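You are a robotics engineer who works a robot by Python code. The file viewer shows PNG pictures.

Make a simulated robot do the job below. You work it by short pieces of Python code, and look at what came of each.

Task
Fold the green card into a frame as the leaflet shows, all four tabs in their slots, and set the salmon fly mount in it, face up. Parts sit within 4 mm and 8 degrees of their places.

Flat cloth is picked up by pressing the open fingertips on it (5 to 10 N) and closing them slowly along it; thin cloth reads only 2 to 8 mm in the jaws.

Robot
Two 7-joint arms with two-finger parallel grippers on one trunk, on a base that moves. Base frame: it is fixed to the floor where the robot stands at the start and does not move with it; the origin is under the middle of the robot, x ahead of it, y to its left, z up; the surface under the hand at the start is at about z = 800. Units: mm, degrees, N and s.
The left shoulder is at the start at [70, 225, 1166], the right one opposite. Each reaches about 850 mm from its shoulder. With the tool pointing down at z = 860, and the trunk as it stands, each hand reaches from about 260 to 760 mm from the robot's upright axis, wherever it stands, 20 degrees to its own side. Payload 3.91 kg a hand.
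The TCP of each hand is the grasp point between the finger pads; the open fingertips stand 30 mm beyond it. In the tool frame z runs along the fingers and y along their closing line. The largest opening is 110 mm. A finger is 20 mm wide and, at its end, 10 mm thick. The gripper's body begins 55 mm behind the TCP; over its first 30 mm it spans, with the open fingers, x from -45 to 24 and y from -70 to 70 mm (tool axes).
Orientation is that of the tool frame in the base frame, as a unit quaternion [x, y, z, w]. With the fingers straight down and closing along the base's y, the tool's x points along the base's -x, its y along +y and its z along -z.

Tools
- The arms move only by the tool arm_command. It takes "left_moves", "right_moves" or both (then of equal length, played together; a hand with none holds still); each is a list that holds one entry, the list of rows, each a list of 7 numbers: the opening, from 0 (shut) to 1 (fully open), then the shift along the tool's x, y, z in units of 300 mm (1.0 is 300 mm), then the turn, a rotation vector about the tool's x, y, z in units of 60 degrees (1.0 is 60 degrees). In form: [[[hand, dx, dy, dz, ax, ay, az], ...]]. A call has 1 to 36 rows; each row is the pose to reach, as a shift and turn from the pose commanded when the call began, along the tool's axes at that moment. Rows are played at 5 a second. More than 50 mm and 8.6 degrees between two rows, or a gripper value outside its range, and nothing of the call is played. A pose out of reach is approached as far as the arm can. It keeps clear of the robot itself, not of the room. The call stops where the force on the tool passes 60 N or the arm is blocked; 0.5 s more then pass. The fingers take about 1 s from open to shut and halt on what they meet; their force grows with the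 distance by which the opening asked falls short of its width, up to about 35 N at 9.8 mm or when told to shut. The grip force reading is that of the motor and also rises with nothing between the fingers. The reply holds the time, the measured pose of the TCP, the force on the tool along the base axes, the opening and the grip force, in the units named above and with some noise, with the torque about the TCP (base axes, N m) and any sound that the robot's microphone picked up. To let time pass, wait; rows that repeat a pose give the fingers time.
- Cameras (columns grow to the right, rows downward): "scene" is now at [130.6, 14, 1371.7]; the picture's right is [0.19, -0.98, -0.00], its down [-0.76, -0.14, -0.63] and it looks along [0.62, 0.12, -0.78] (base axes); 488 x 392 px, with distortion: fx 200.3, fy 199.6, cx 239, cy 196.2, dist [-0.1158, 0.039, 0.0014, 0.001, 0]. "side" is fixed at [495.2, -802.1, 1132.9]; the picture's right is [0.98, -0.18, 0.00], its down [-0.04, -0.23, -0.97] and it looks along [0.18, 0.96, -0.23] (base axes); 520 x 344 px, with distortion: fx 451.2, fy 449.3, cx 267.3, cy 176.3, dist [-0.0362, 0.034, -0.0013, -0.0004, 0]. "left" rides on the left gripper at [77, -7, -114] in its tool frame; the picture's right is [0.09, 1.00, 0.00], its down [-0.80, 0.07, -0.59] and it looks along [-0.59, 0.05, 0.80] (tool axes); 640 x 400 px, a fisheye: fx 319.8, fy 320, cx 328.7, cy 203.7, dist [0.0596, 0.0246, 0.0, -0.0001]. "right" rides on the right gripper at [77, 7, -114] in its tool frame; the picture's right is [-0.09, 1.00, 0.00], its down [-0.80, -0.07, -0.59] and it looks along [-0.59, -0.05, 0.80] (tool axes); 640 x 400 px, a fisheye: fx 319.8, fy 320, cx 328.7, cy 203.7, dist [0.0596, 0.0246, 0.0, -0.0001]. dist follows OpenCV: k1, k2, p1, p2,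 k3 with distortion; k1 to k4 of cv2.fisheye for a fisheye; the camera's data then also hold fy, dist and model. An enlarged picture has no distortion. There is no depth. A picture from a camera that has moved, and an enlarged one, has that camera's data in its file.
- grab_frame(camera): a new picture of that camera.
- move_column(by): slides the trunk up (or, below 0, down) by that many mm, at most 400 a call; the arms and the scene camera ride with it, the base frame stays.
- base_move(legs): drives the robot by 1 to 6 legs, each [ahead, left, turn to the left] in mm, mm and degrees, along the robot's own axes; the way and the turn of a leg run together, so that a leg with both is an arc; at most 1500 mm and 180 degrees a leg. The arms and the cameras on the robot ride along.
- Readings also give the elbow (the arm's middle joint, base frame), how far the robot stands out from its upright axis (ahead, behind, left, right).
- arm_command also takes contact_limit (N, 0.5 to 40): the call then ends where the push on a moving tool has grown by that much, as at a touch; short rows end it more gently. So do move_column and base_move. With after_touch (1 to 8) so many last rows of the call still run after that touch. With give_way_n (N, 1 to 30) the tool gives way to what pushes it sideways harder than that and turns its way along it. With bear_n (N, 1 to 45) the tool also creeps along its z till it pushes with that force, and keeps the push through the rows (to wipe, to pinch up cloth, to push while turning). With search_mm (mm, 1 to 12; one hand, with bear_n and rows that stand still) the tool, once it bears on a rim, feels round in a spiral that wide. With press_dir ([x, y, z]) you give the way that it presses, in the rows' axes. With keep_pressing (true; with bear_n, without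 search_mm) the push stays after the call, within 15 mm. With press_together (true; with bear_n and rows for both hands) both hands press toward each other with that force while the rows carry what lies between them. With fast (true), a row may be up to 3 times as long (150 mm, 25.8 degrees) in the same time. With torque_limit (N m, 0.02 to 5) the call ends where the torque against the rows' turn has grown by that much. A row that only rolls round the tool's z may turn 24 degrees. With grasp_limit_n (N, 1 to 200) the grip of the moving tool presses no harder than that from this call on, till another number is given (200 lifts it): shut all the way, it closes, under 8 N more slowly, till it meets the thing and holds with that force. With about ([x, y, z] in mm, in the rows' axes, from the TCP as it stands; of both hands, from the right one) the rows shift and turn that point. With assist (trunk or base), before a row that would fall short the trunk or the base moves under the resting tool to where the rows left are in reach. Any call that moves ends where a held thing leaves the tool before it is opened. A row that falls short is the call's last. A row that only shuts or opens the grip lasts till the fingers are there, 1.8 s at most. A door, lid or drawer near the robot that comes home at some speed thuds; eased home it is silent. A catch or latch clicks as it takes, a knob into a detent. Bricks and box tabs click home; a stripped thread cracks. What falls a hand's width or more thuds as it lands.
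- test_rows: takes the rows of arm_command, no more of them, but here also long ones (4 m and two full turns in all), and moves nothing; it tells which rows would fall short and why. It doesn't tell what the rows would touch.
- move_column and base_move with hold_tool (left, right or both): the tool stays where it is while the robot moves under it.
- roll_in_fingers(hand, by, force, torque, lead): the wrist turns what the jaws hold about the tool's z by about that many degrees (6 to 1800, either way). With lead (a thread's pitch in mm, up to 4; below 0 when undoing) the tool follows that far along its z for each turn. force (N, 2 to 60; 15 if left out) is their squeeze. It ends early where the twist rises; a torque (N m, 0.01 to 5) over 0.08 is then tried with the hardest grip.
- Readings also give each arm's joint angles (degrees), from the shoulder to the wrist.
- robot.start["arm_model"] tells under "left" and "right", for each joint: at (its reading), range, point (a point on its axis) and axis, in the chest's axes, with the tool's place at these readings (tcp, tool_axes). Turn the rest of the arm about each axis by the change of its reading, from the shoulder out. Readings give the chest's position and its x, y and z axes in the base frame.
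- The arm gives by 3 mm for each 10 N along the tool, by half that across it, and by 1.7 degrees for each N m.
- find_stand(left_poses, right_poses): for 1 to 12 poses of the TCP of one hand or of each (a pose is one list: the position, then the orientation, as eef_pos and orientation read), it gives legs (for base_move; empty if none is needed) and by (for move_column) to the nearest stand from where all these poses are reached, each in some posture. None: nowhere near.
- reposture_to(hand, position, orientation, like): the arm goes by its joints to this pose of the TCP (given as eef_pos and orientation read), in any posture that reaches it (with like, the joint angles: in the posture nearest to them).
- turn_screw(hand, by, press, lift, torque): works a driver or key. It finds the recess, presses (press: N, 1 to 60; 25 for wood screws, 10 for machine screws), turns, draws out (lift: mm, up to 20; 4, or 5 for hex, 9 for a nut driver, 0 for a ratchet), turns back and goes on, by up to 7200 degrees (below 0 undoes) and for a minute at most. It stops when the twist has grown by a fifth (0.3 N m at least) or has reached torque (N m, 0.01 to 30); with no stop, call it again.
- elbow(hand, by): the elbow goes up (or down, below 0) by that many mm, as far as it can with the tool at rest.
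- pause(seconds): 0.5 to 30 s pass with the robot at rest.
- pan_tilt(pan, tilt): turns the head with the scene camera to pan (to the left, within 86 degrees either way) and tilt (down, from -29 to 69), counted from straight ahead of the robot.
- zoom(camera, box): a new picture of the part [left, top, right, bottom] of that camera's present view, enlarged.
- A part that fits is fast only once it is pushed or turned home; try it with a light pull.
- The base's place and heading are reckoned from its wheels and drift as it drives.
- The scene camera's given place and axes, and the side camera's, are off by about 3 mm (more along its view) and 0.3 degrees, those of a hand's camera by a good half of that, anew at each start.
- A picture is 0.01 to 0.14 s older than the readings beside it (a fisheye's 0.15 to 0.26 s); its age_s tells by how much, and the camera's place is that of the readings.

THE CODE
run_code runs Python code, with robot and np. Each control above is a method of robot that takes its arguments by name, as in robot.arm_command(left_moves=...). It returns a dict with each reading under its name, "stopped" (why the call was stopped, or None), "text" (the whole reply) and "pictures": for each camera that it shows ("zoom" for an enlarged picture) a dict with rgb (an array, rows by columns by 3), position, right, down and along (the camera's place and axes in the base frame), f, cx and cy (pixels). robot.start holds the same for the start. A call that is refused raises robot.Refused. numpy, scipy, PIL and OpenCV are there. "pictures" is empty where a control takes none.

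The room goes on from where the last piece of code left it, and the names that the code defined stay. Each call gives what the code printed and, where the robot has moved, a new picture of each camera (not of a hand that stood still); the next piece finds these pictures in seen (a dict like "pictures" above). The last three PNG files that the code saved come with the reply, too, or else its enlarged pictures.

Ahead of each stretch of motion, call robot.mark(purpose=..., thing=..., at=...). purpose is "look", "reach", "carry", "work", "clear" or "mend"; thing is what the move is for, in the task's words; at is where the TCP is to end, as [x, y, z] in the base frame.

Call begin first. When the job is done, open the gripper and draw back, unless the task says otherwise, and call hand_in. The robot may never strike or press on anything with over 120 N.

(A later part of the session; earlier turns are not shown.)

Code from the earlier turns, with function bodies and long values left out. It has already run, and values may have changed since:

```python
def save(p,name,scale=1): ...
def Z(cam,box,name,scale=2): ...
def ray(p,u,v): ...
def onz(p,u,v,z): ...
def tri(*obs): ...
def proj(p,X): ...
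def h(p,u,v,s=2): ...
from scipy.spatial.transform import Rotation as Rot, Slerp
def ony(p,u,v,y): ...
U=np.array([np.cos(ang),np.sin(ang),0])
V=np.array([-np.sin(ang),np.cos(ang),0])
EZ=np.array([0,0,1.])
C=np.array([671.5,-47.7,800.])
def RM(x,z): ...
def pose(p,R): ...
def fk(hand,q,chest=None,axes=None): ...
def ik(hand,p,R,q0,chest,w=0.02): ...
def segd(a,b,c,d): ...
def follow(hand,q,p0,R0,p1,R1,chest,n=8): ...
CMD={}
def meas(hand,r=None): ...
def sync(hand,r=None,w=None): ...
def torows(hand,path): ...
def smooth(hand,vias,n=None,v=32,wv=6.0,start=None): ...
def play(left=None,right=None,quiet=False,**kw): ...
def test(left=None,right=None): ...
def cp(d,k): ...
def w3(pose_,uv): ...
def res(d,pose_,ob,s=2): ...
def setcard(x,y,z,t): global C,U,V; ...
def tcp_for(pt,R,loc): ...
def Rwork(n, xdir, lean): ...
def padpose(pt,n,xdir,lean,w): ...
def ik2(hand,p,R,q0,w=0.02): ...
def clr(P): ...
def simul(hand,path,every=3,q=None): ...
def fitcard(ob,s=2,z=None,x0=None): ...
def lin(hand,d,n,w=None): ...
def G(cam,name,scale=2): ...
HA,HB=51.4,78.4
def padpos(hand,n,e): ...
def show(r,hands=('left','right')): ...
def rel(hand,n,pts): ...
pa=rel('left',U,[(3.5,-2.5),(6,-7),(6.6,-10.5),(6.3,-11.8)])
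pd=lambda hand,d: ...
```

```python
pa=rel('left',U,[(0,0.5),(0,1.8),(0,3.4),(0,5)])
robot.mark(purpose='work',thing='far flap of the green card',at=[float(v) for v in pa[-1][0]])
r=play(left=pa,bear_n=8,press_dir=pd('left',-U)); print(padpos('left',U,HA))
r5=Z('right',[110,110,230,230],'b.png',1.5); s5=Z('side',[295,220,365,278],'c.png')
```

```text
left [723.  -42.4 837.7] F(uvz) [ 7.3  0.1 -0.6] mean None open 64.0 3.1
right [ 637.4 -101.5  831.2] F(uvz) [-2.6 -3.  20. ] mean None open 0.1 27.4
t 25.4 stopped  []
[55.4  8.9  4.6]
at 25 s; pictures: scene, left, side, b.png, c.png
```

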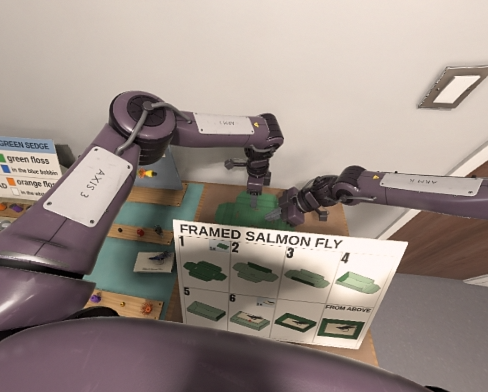

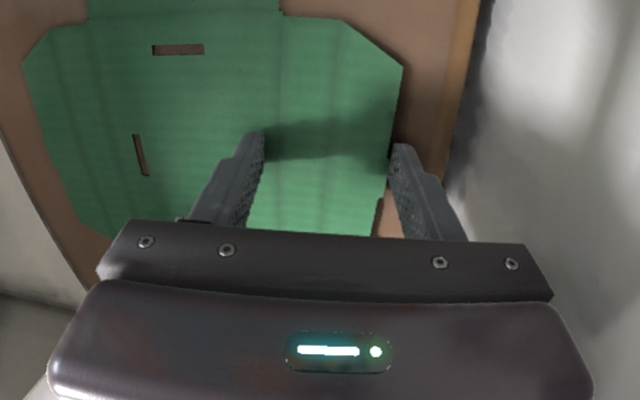

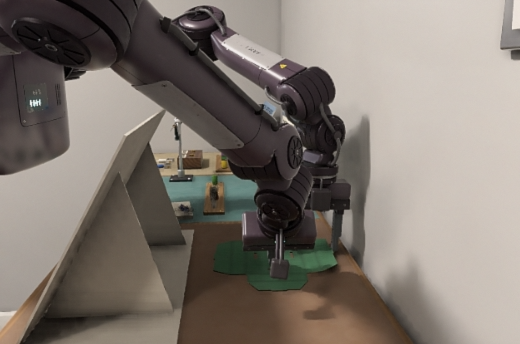

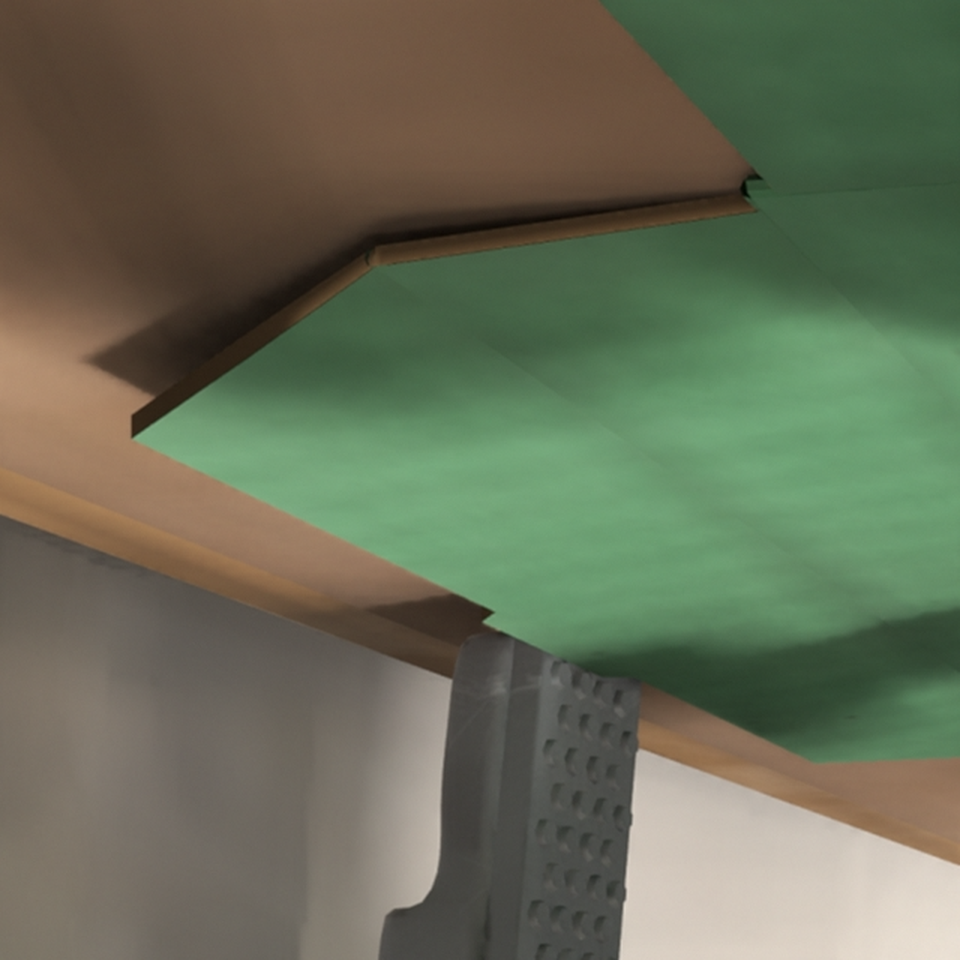

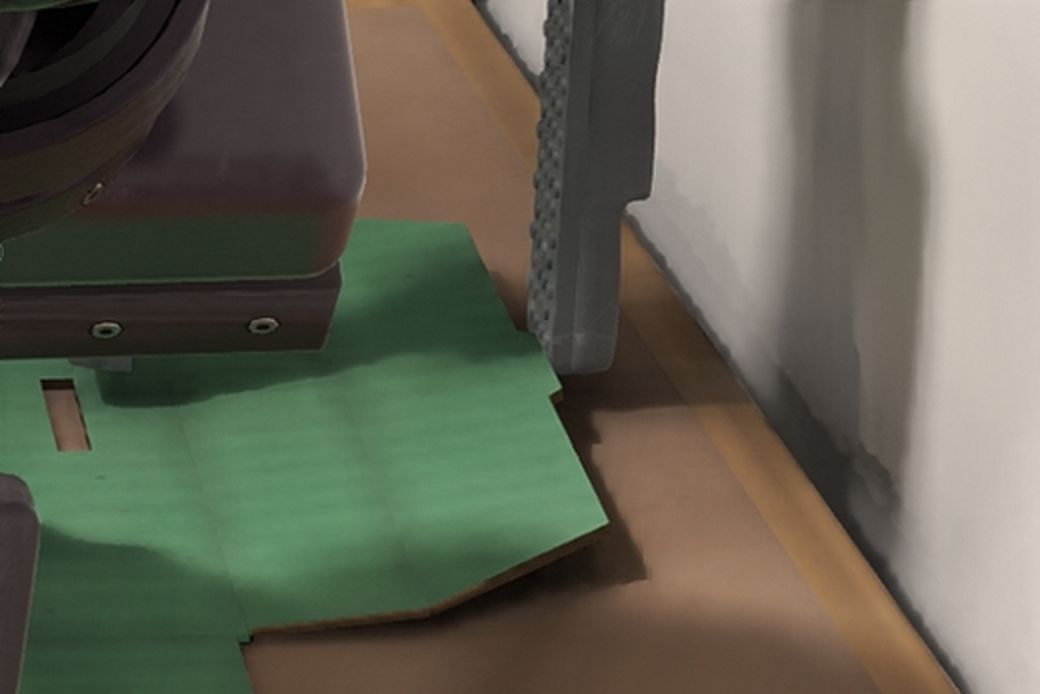

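```python
def onplane(p,u,v,nrm,d0_):
    o,d=ray(p,u,v); return o+d*(d0_-o@nrm)/(d@nrm)
def angles(p,s,n,t,h1,h2,tip,l=(76.1,76.1,59.2),e=None):
    # t: direction along the crease toward the end that is seen
    Q=[]
    for uv,ll in zip((h1,h2,tip),l):
        X=onplane(*h(p,*uv,s),t,C@t+ll)-C; Q.append(np.array([X@n-(e or HA),X[2]]))
    a=Q[1]-Q[0]; b=Q[2]-Q[1]; t1=np.degrees(np.arctan2(a[1],a[0])); ph=np.degrees(np.arctan2(b[1],b[0]))
    if ph<-30: ph+=360
    print('pts',Q,'L %.1f %.1f'%(np.linalg.norm(a),np.linalg.norm(b)),'th1 %.1f th2 %.1f'%(t1,ph-t1))
angles(r5,1.5,U,-V,(756,208),(376,236),(130,374))
angles(r5,1.5,U,-V,(756,209),(376,245),(128,391))
angles(r5,1.5,U,-V,(757,212),(376,267),(131,438))
```

```text
pts [array([ 0.8, -0.1]), array([26.4, -0. ]), array([56.1,  0.6])] L 25.6 29.7 th1 0.2 th2 0.9
pts [array([ 0.8, -0.1]), array([26.3,  0.6]), array([56.1,  1.9])] L 25.6 29.8 th1 1.6 th2 1.0
pts [array([0.7, 0.2]), array([26.2,  2.2]), array([55.5,  5.7])] L 25.6 29.5 th1 4.6 th2 2.2
at 25 s; pictures: none, as the robot has not moved
```

```python
pa=rel('left',U,[(-0.5,3.4),(-1.5,8.1),(-3.2,13.1),(-5.3,17.4),(-8,21.3),(-11.5,25.1)])
robot.mark(purpose='work',thing='far flap of the green card',at=[float(v) for v in pa[-1][0]])
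r=play(left=pa); print(padpos('left',U,HA))
r5=Z('right',[110,105,260,255],'b.png',1.5); s5=Z('side',[285,210,365,278],'c.png')
```

```text
left [714.3 -39.8 863.3] F(uvz) [5.9 1.2 1.7] mean None open 64.0 3.3
right [ 637.2 -101.3  831.2] F(uvz) [-3.2 -3.1 19.3] mean None open 0.1 27.6
t 27.0 stopped  []
[46.5 10.4 30.2]
at 27 s; pictures: scene, left, side, b.png, c.png
```

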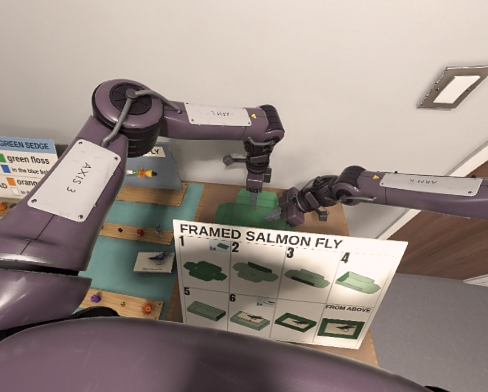

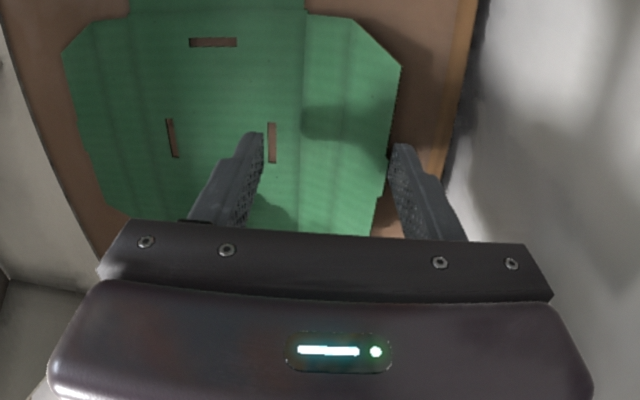

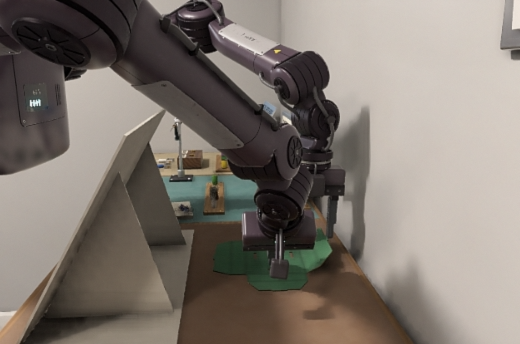

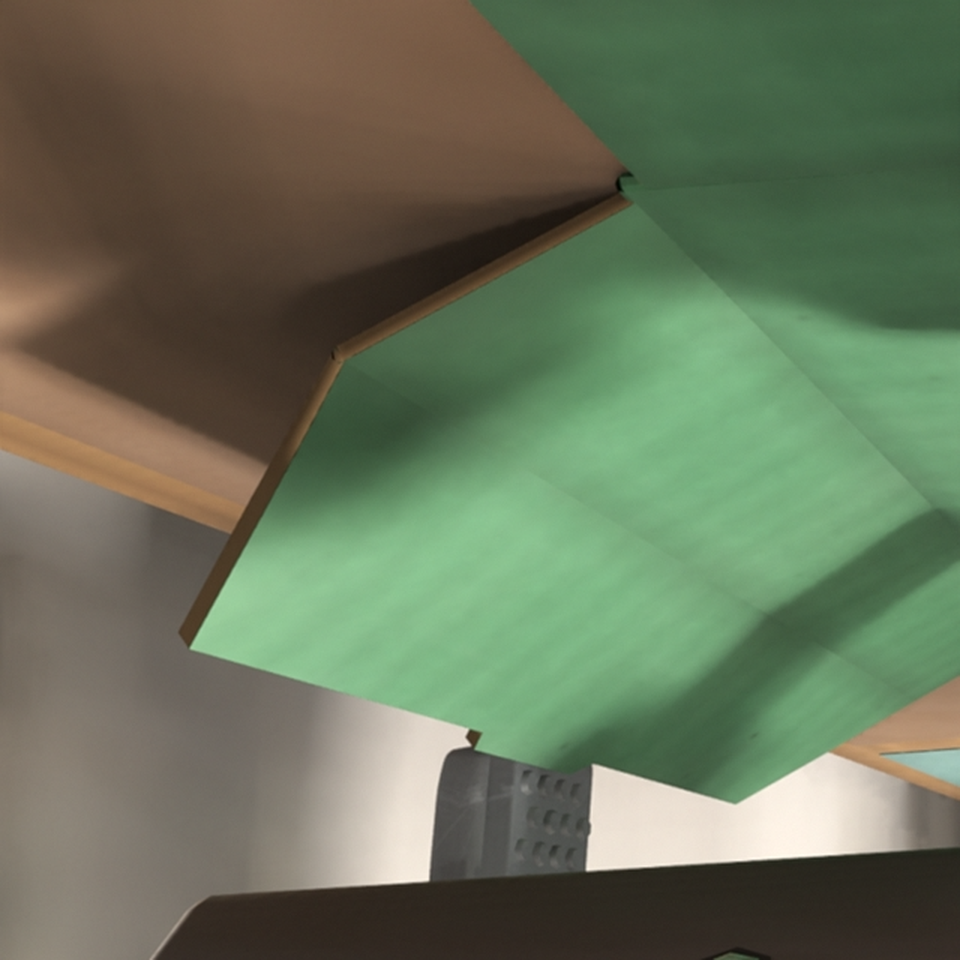

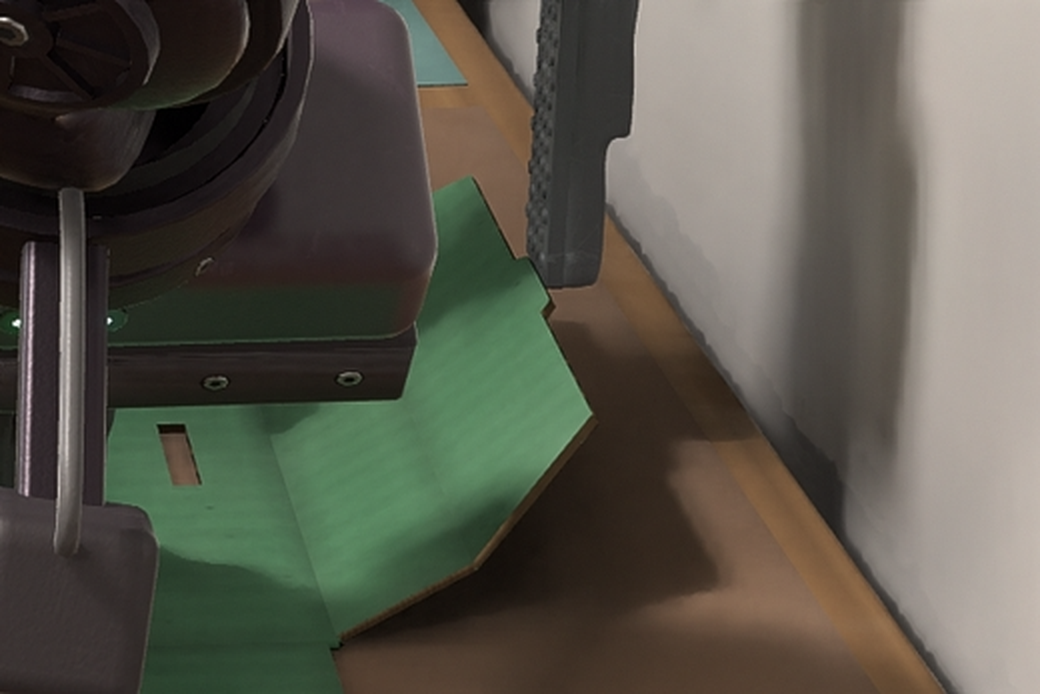

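```python
angles(r5,1.5,U,-V,(632,205),(343,361),(190,649))
for uv,l in [((473,749),11.2),((465,737),11.2),((470,747),-0.4),((445,752),-0.4)]:
    X=onplane(*h(r5,*uv,1.5),-V,C@(-V)+l)-C; print(X@U-HA,X[2])
print(np.degrees(Rot.from_matrix(meas('left')[1]@Rwork(U,V,-2.5).T).as_rotvec()))
def cmdpad(hand,n,e):
    p,R,w=CMD[hand]; sg=np.sign(R[:,1]@n); X=p+R@[0,sg*w/2,30]-C
    return np.array([X@n-e,X@np.cross(EZ,n),X[2]])
print(cmdpad('left',U,HA))
l5=Z('left',[365,125,435,205],'a.png',1.2); s5=Z('side',[315,222,340,245],'c.png',1.5); r6=Z('right',[172,212,215,245],'b.png',1.2)
```

```text
pts [array([0.2, 0.7]), array([22.8, 12.4]), array([45.5, 30.6])] L 25.4 29.1 th1 27.4 th2 11.3
46.93550916936727 32.17467824017831
47.95864993128813 30.717170759318606
53.828390023265676 29.803250806366236
56.907580647199644 30.23386594304918
[ 0.  -1.   0.3]
[43.9  8.9 29.7]
at 27 s; pictures: a.png, c.png, b.png
```

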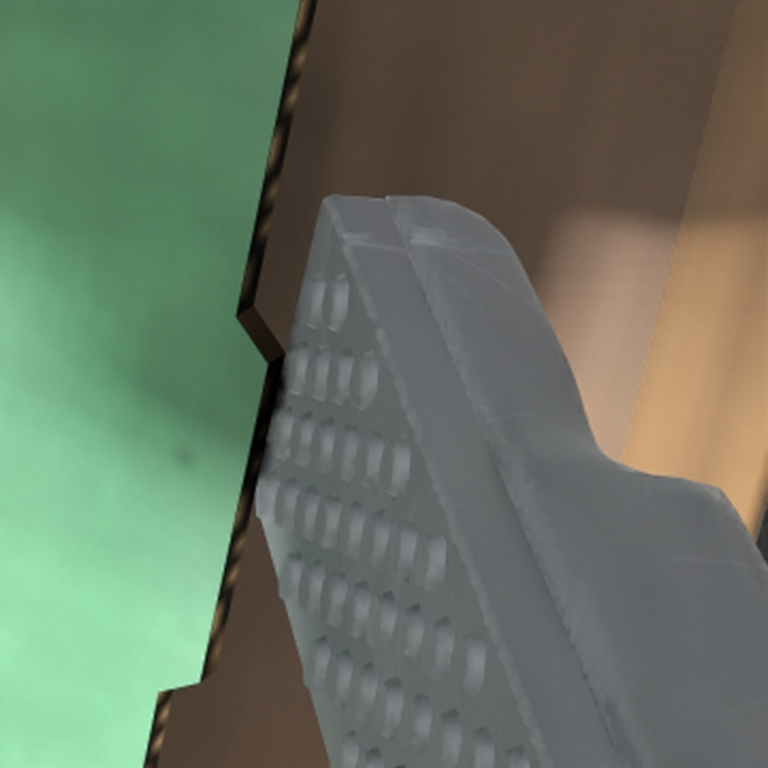

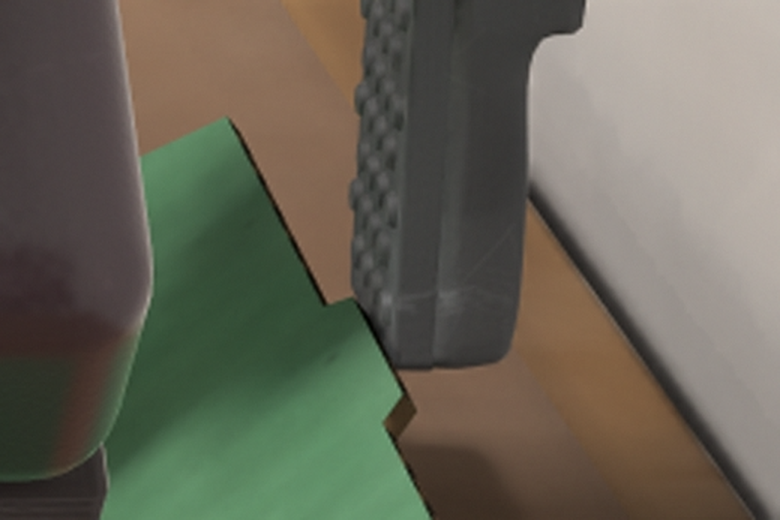

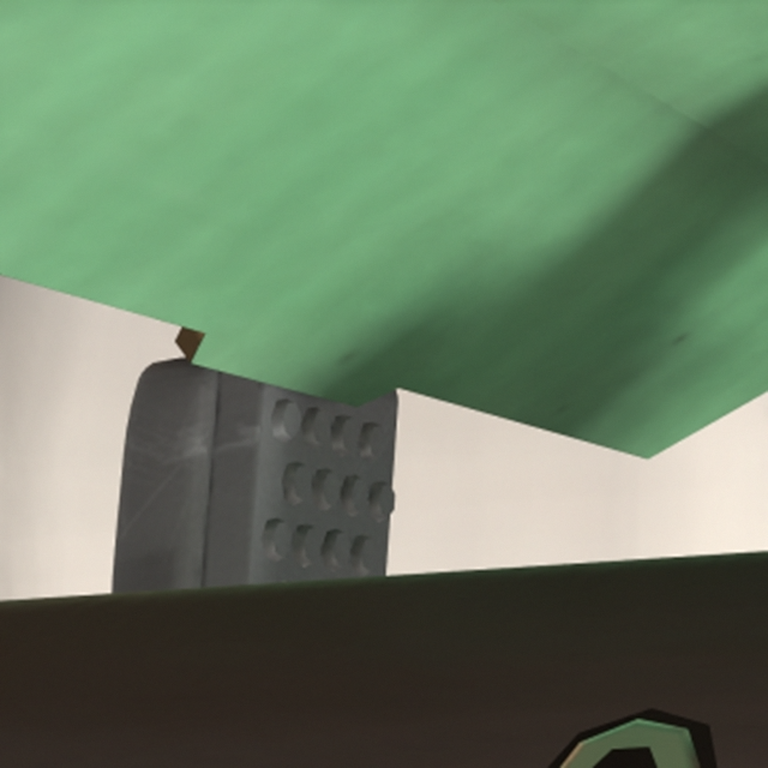

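```python
pa=rel('left',U,[(-3,0.3),(-7,0.6),(-11,0.5),(-15,-0.3),(-18,-1.5)])
robot.mark(purpose='work',thing='far flap of the green card',at=[float(v) for v in pa[-1][0]])
r=play(left=pa); print(padpos('left',U,HA),cmdpad('left',U,HA))
r5=Z('right',[130,105,280,255],'b.png',1.5); s5=Z('side',[285,210,365,278],'c.png'); l5=Z('left',[365,125,435,205],'a.png',1)
```

```text
left [691.3 -38.4 860.1] F(uvz) [2.5 0.3 0.5] mean None open 63.6 0.9
right [ 637.2 -101.3  831.2] F(uvz) [-4.  -2.7 20.5] mean None open 0.1 27.1
t 28.4 stopped  []
[23.1  8.5 26.8] [25.9  8.9 28.2]
at 28 s; pictures: scene, left, side, b.png, c.png, a.png
```

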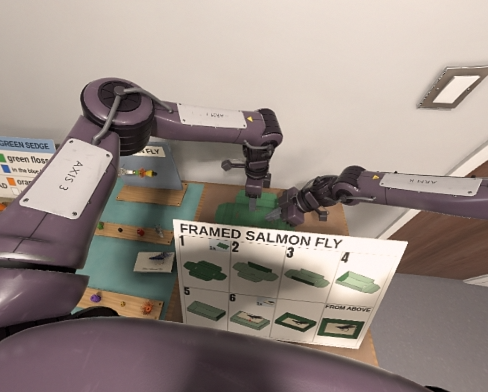

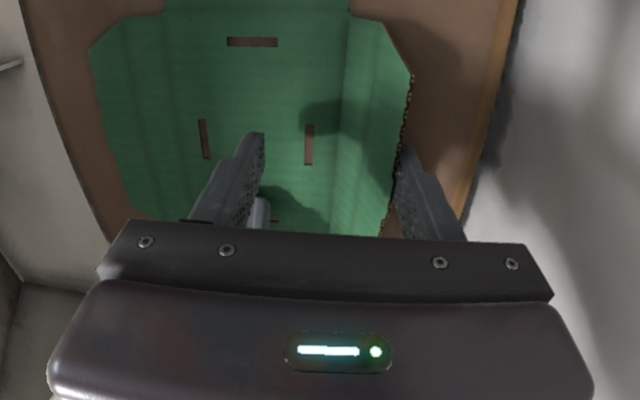

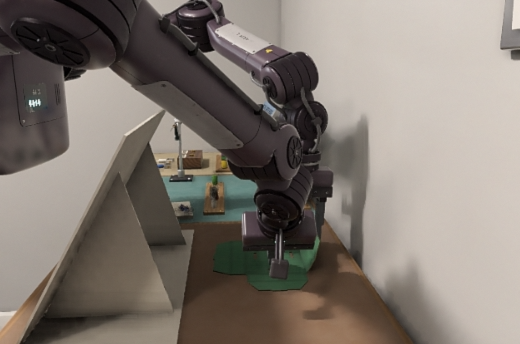

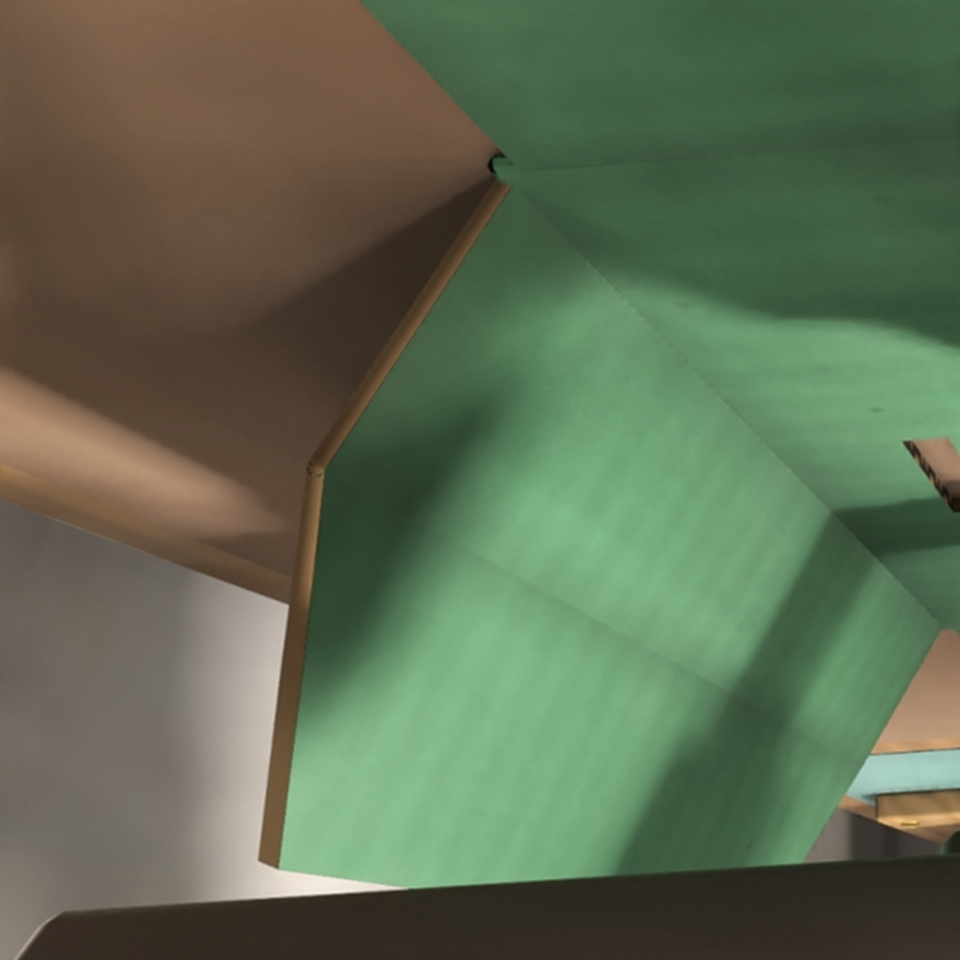

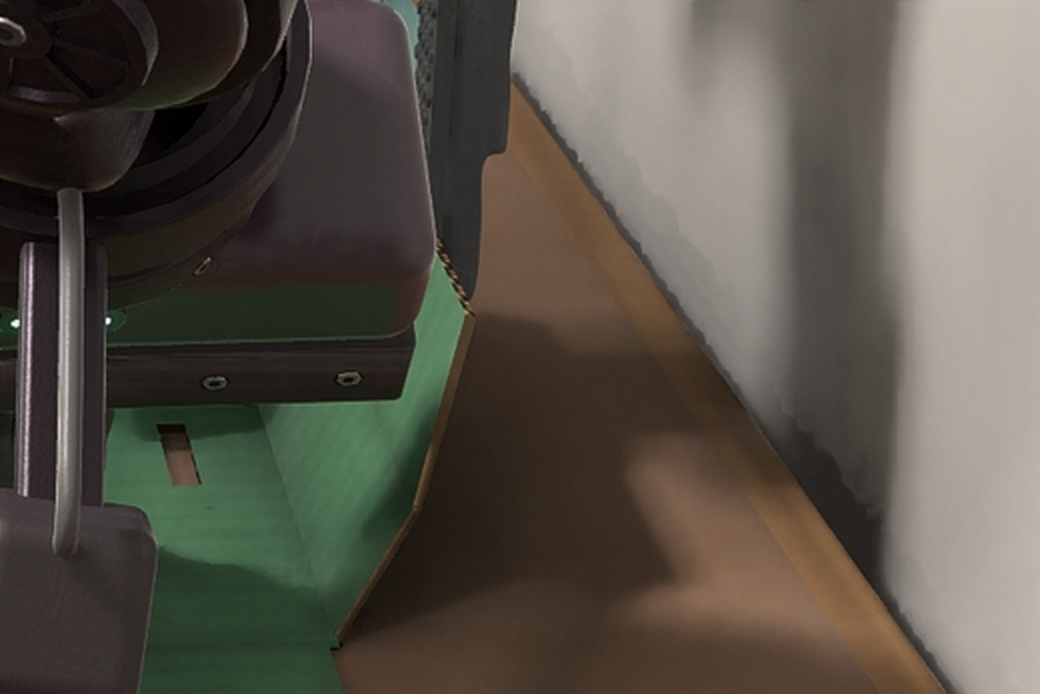

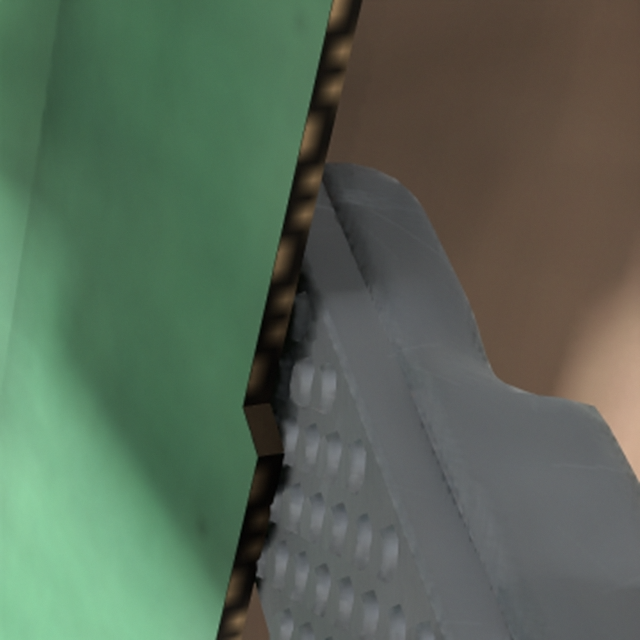

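```python
angles(r5,1.5,U,-V,(511,187),(323,471),(280,869))
sync('left')
def absp(hand,n,e,pts,t=None,xdir=None):
    # pts: (u,z[,lean[,w]]) of the outer pad's lower edge
    p,R,w=CMD[hand]; tt=cmdpad(hand,n,e)[1] if t is None else t; out=[]
    xd=np.cross(EZ,n); xd=xd*np.sign(xd@R[:,0]) if xdir is None else xdir
    lean=np.degrees(np.arcsin(R[:,2]@n))
    for q in pts:
        if len(q)>2: lean=q[2]
        if len(q)>3: w=q[3]
        out.append(padpose(C+(e+q[0])*n+tt*np.cross(EZ,n)+q[1]*EZ,n,xd,lean,w))
    return out
pa=absp('left',U,HA,[(18,33,-2),(10,41,-1.5),(0,46,-1),(-10,47,-.5),(-17,46,0)],t=8)
robot.mark(purpose='work',thing='far flap of the green card',at=[float(v) for v in pa[-1][0]])
r=play(left=pa); print(padpos('left',U,HA),cmdpad('left',U,HA))
r5=Z('right',[160,105,310,255],'b.png',1.5); l5=Z('left',[300,0,520,220],'a.png',1.5)
```

```text
pts [array([-0.3,  0.8]), array([12.9, 22.5]), array([24.2, 49.6])] L 25.5 29.3 th1 58.8 th2 8.6
left [650.8 -32.9 880.2] F(uvz) [ 1.4  0.7 -0.2] mean None open 63.3 0.4
right [ 637.2 -101.2  831.2] F(uvz) [-2.7 -2.4 19.4] mean None open 0.1 27.3
t 29.8 stopped  []
[-17.    8.3  47.9] [-17.   8.  46.]
at 30 s; pictures: scene, left, side, b.png, a.png
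```

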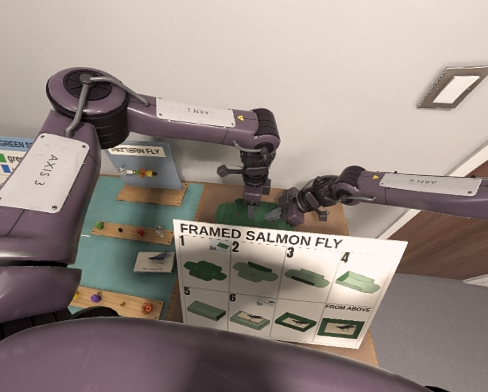

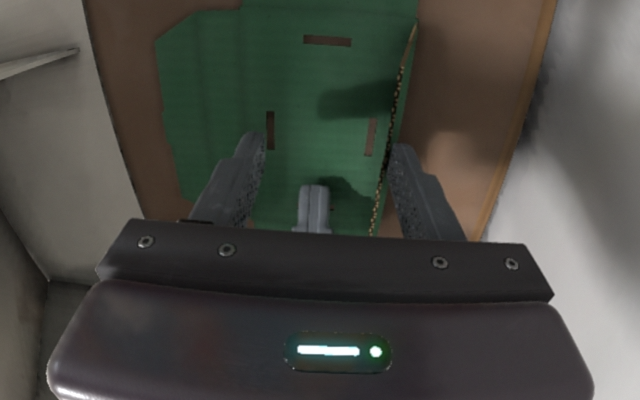

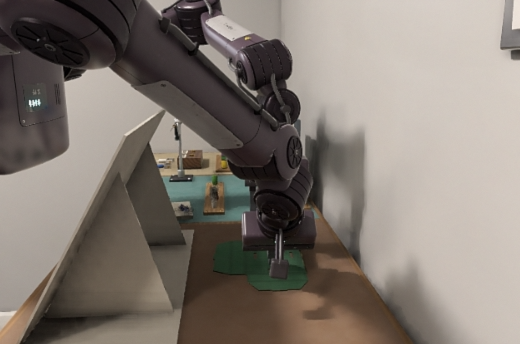

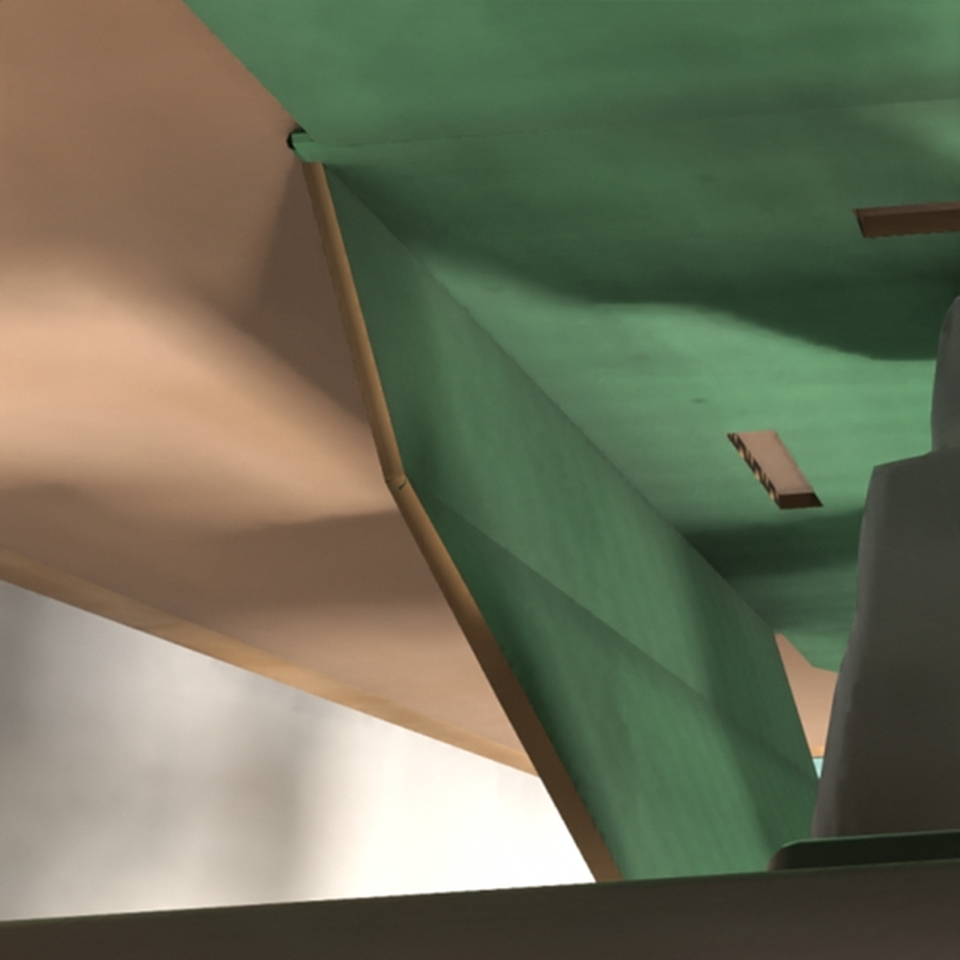

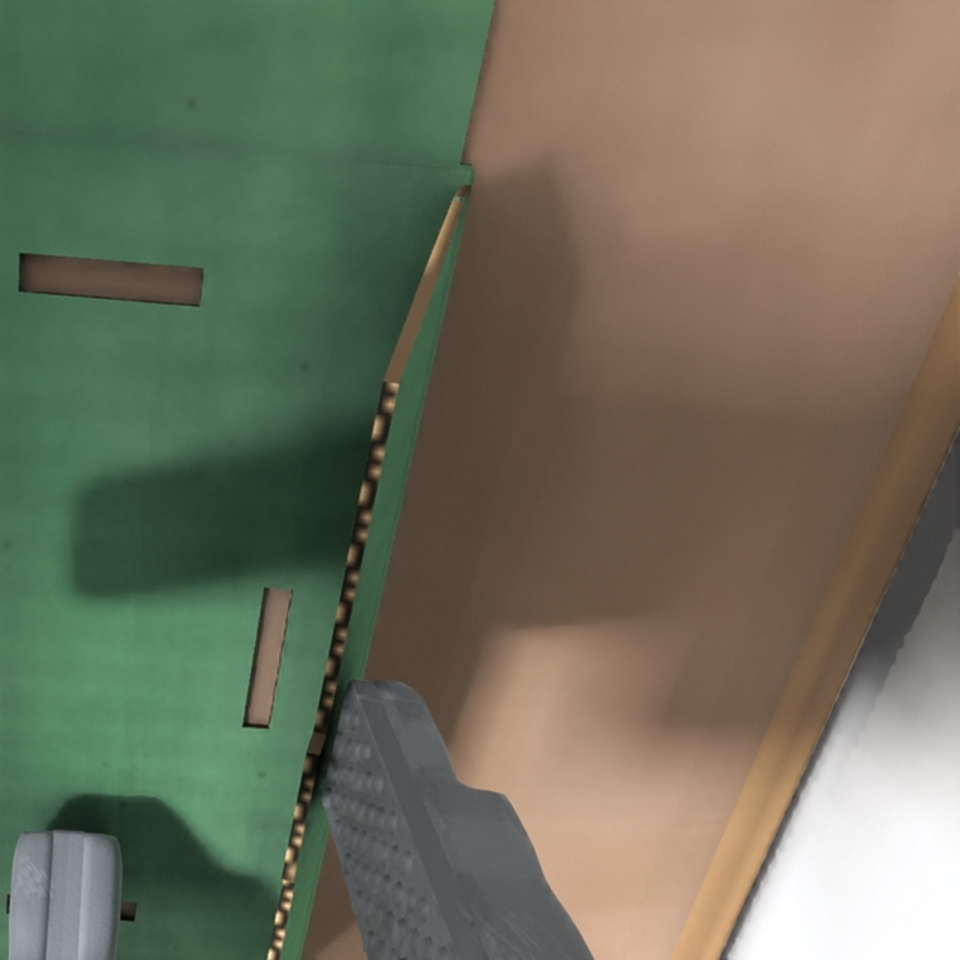

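```python
angles(r5,1.5,U,-V,(323,162),(407,481),(624,879),l=(76.1,76.1,59.5))
pa=absp('left',U,HA,[(-11,48,0,64),(-3,53,0,64),(0,61,0,56),(1,64,0,30),(0,64,0,8),(-1,63,0,0),(-1,62,0,0)],t=8)
robot.mark(purpose='reach',thing='top edge of the far flap',at=[float(v) for v in pa[-1][0]])
r=play(left=pa); print(padpos('left',U,HA),cmdpad('left',U,HA))
r5=Z('right',[160,105,310,255],'b.png',1.5); l5=Z('left',[230,20,430,220],'a.png',1.5)
```

```text
pts [array([-1.1,  0.6]), array([-7.8, 25. ]), array([-18.3,  51.5])] L 25.4 28.4 th1 105.4 th2 6.1
left [699.5 -39.6 894.7] F(uvz) [-0.6 -0.7 -0.4] mean None open 0.0 26.4
right [ 637.2 -101.2  831.2] F(uvz) [-2.5 -3.1 19.1] mean None open 0.1 27.4
t 31.5 stopped  []
[ 0.4  8.6 62.5] [-1.  8. 62.]
at 32 s; pictures: scene, left, side, b.png, a.png
```

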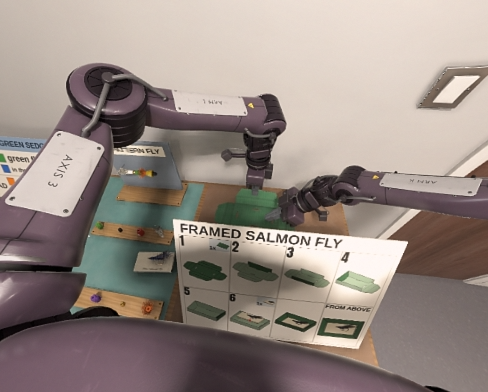

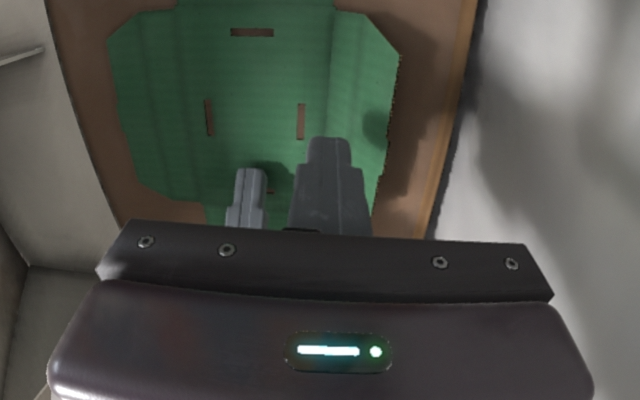

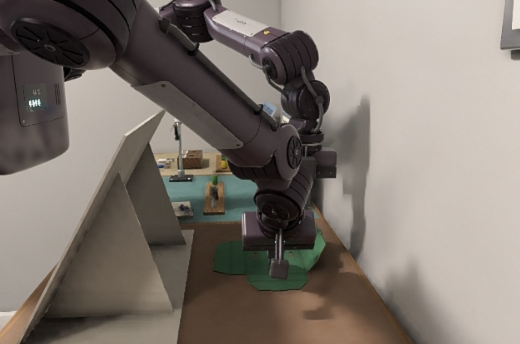

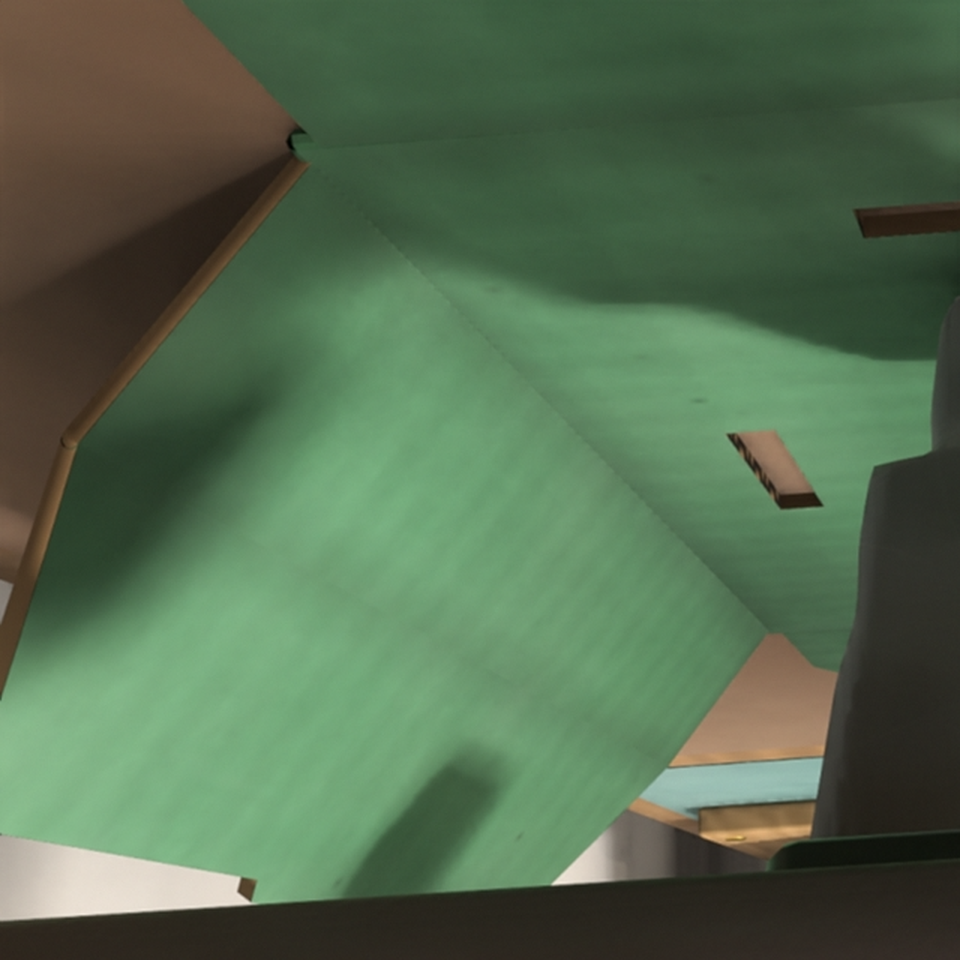

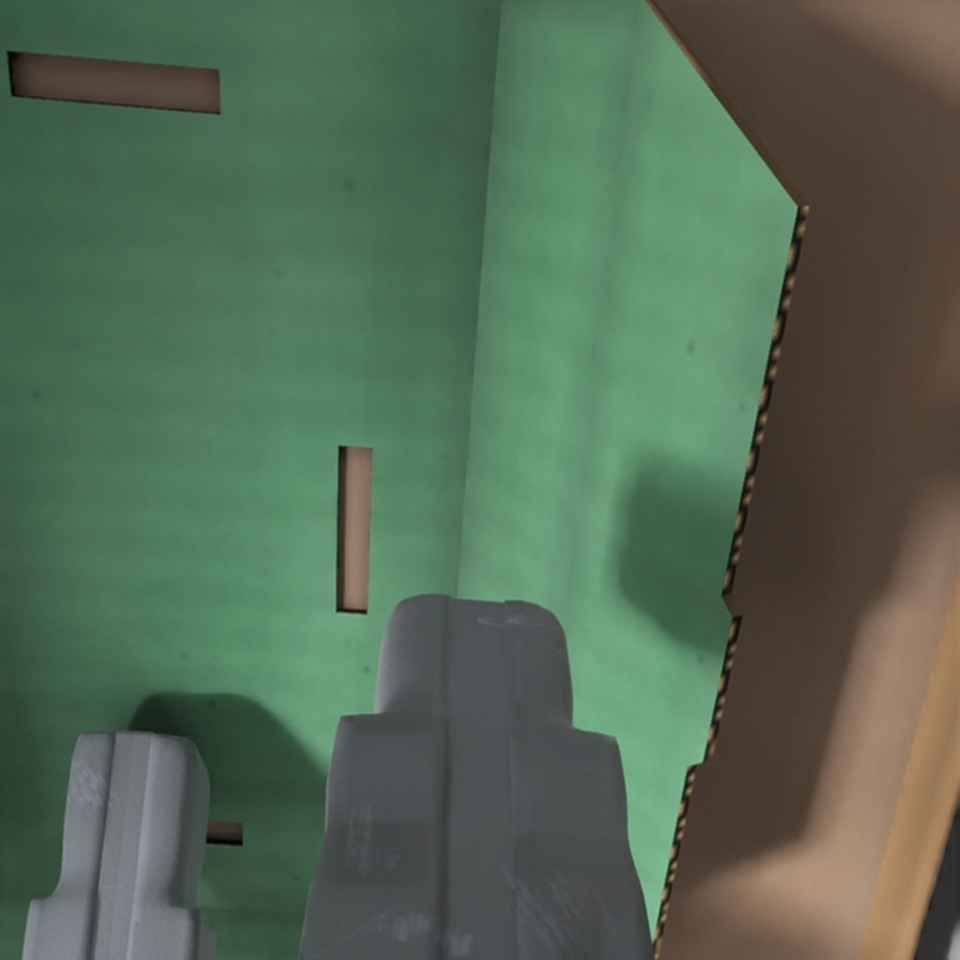

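```python
angles(r5,1.5,U,-V,(309,166),(76,445),(252,902),l=(76.1,76.1,11.2))
for uv,l in [((800,206),59.2),((737,617),11.2),((710,761),-11.2)]:
    X=onplane(*h(l5,*uv,1.5),V,C@V+l)-C; print(X@U-HA,X[2])
X,e=tri(h(l5,706,761,1.5),h(r5,252,902,1.5)); X=X-C; print(X@U-HA,X@V,X[2],e)
```

```text
pts [array([-0. ,  0.8]), array([15.7, 20.8]), array([33.4, 46.6])] L 25.4 31.4 th1 51.9 th2 3.6
31.739471350249467 33.46771765684821
33.23105945726051 41.24764153117326
34.10207518667993 40.79107034672745
33.35645785130226 -8.947951057821156 45.97699287449291 [1.2, 1.2]
at 32 s; pictures: none, as the robot has not moved
```

```python
def cen(hand,n,e,pts,t=8,xdir=None):
    p,R,w=CMD[hand]; out=[]; T_=np.cross(EZ,n)
    xd=T_*np.sign(T_@R[:,0]) if xdir is None else xdir
    for u,z,lean,w in pts:
        Rw=Rwork(n,xd,lean); out.append([tcp_for(C+(e+u)*n+t*T_+z*EZ,Rw,[0,0,30]),Rw,w])
    return out
def cenpos(hand,n,e):
    p,R=meas(hand); X=p+R@[0,0,30]-C
    return np.array([X@n-e,X@np.cross(EZ,n),X[2],np.degrees(np.arcsin(R[:,2]@n))])
pa=cen('left',U,HA,[(4,62,0,30),(12,61,0,44),(17,57,0,44),(18,48,0,44),(17,40,0,44),(13,38,0,32),(8,38,0,16),(4,38,0,4.5),(3,38,0,4.5)])
pb_=cen('left',U,HA,[(5.6,37.2,5,4.5),(10.6,34.4,11,4.5),(14.7,29.9,17,4.5),(16.8,25.2,23,4.5),(17.4,21.4,29,4.5)])
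simul('left',pb_,2)
robot.mark(purpose='reach',thing='outer panel of the far flap',at=[float(v) for v in pa[-1][0]])
r=play(left=pa); print(cenpos('left',U,HA))
r5=Z('right',[140,105,290,255],'b.png',1.5); l5=Z('left',[230,20,430,220],'a.png',1.5)
```

```text
left 1 [704. -41. 866.] err 0.0 [ 105.   11. -121.   82.  -61.    8.   73.] j5 [ 643.  -35. 1123.] clr 171 cam 244
left 3 [704. -41. 855.] err 0.0 [ 105.   13. -123.   91.  -56.   -8.   78.] j5 [ 611.  -26. 1102.] clr 152 cam 227
left 4 [702. -40. 850.] err 0.0 [ 105.   13. -124.   95.  -54.  -17.   81.] j5 [ 595.  -22. 1089.] clr 137 cam 219
left [701.3 -40.1 870.9] F(uvz) [0.7 0.8 0.3] mean None open 4.2 0.4
right [ 637.2 -101.2  831.2] F(uvz) [-2.8 -2.5 19.3] mean None open 0.1 27.3
t 33.6 stopped  []
[ 2.2  8.2 38.7 -0.5]
at 34 s; pictures: scene, left, side, b.png, a.png
```

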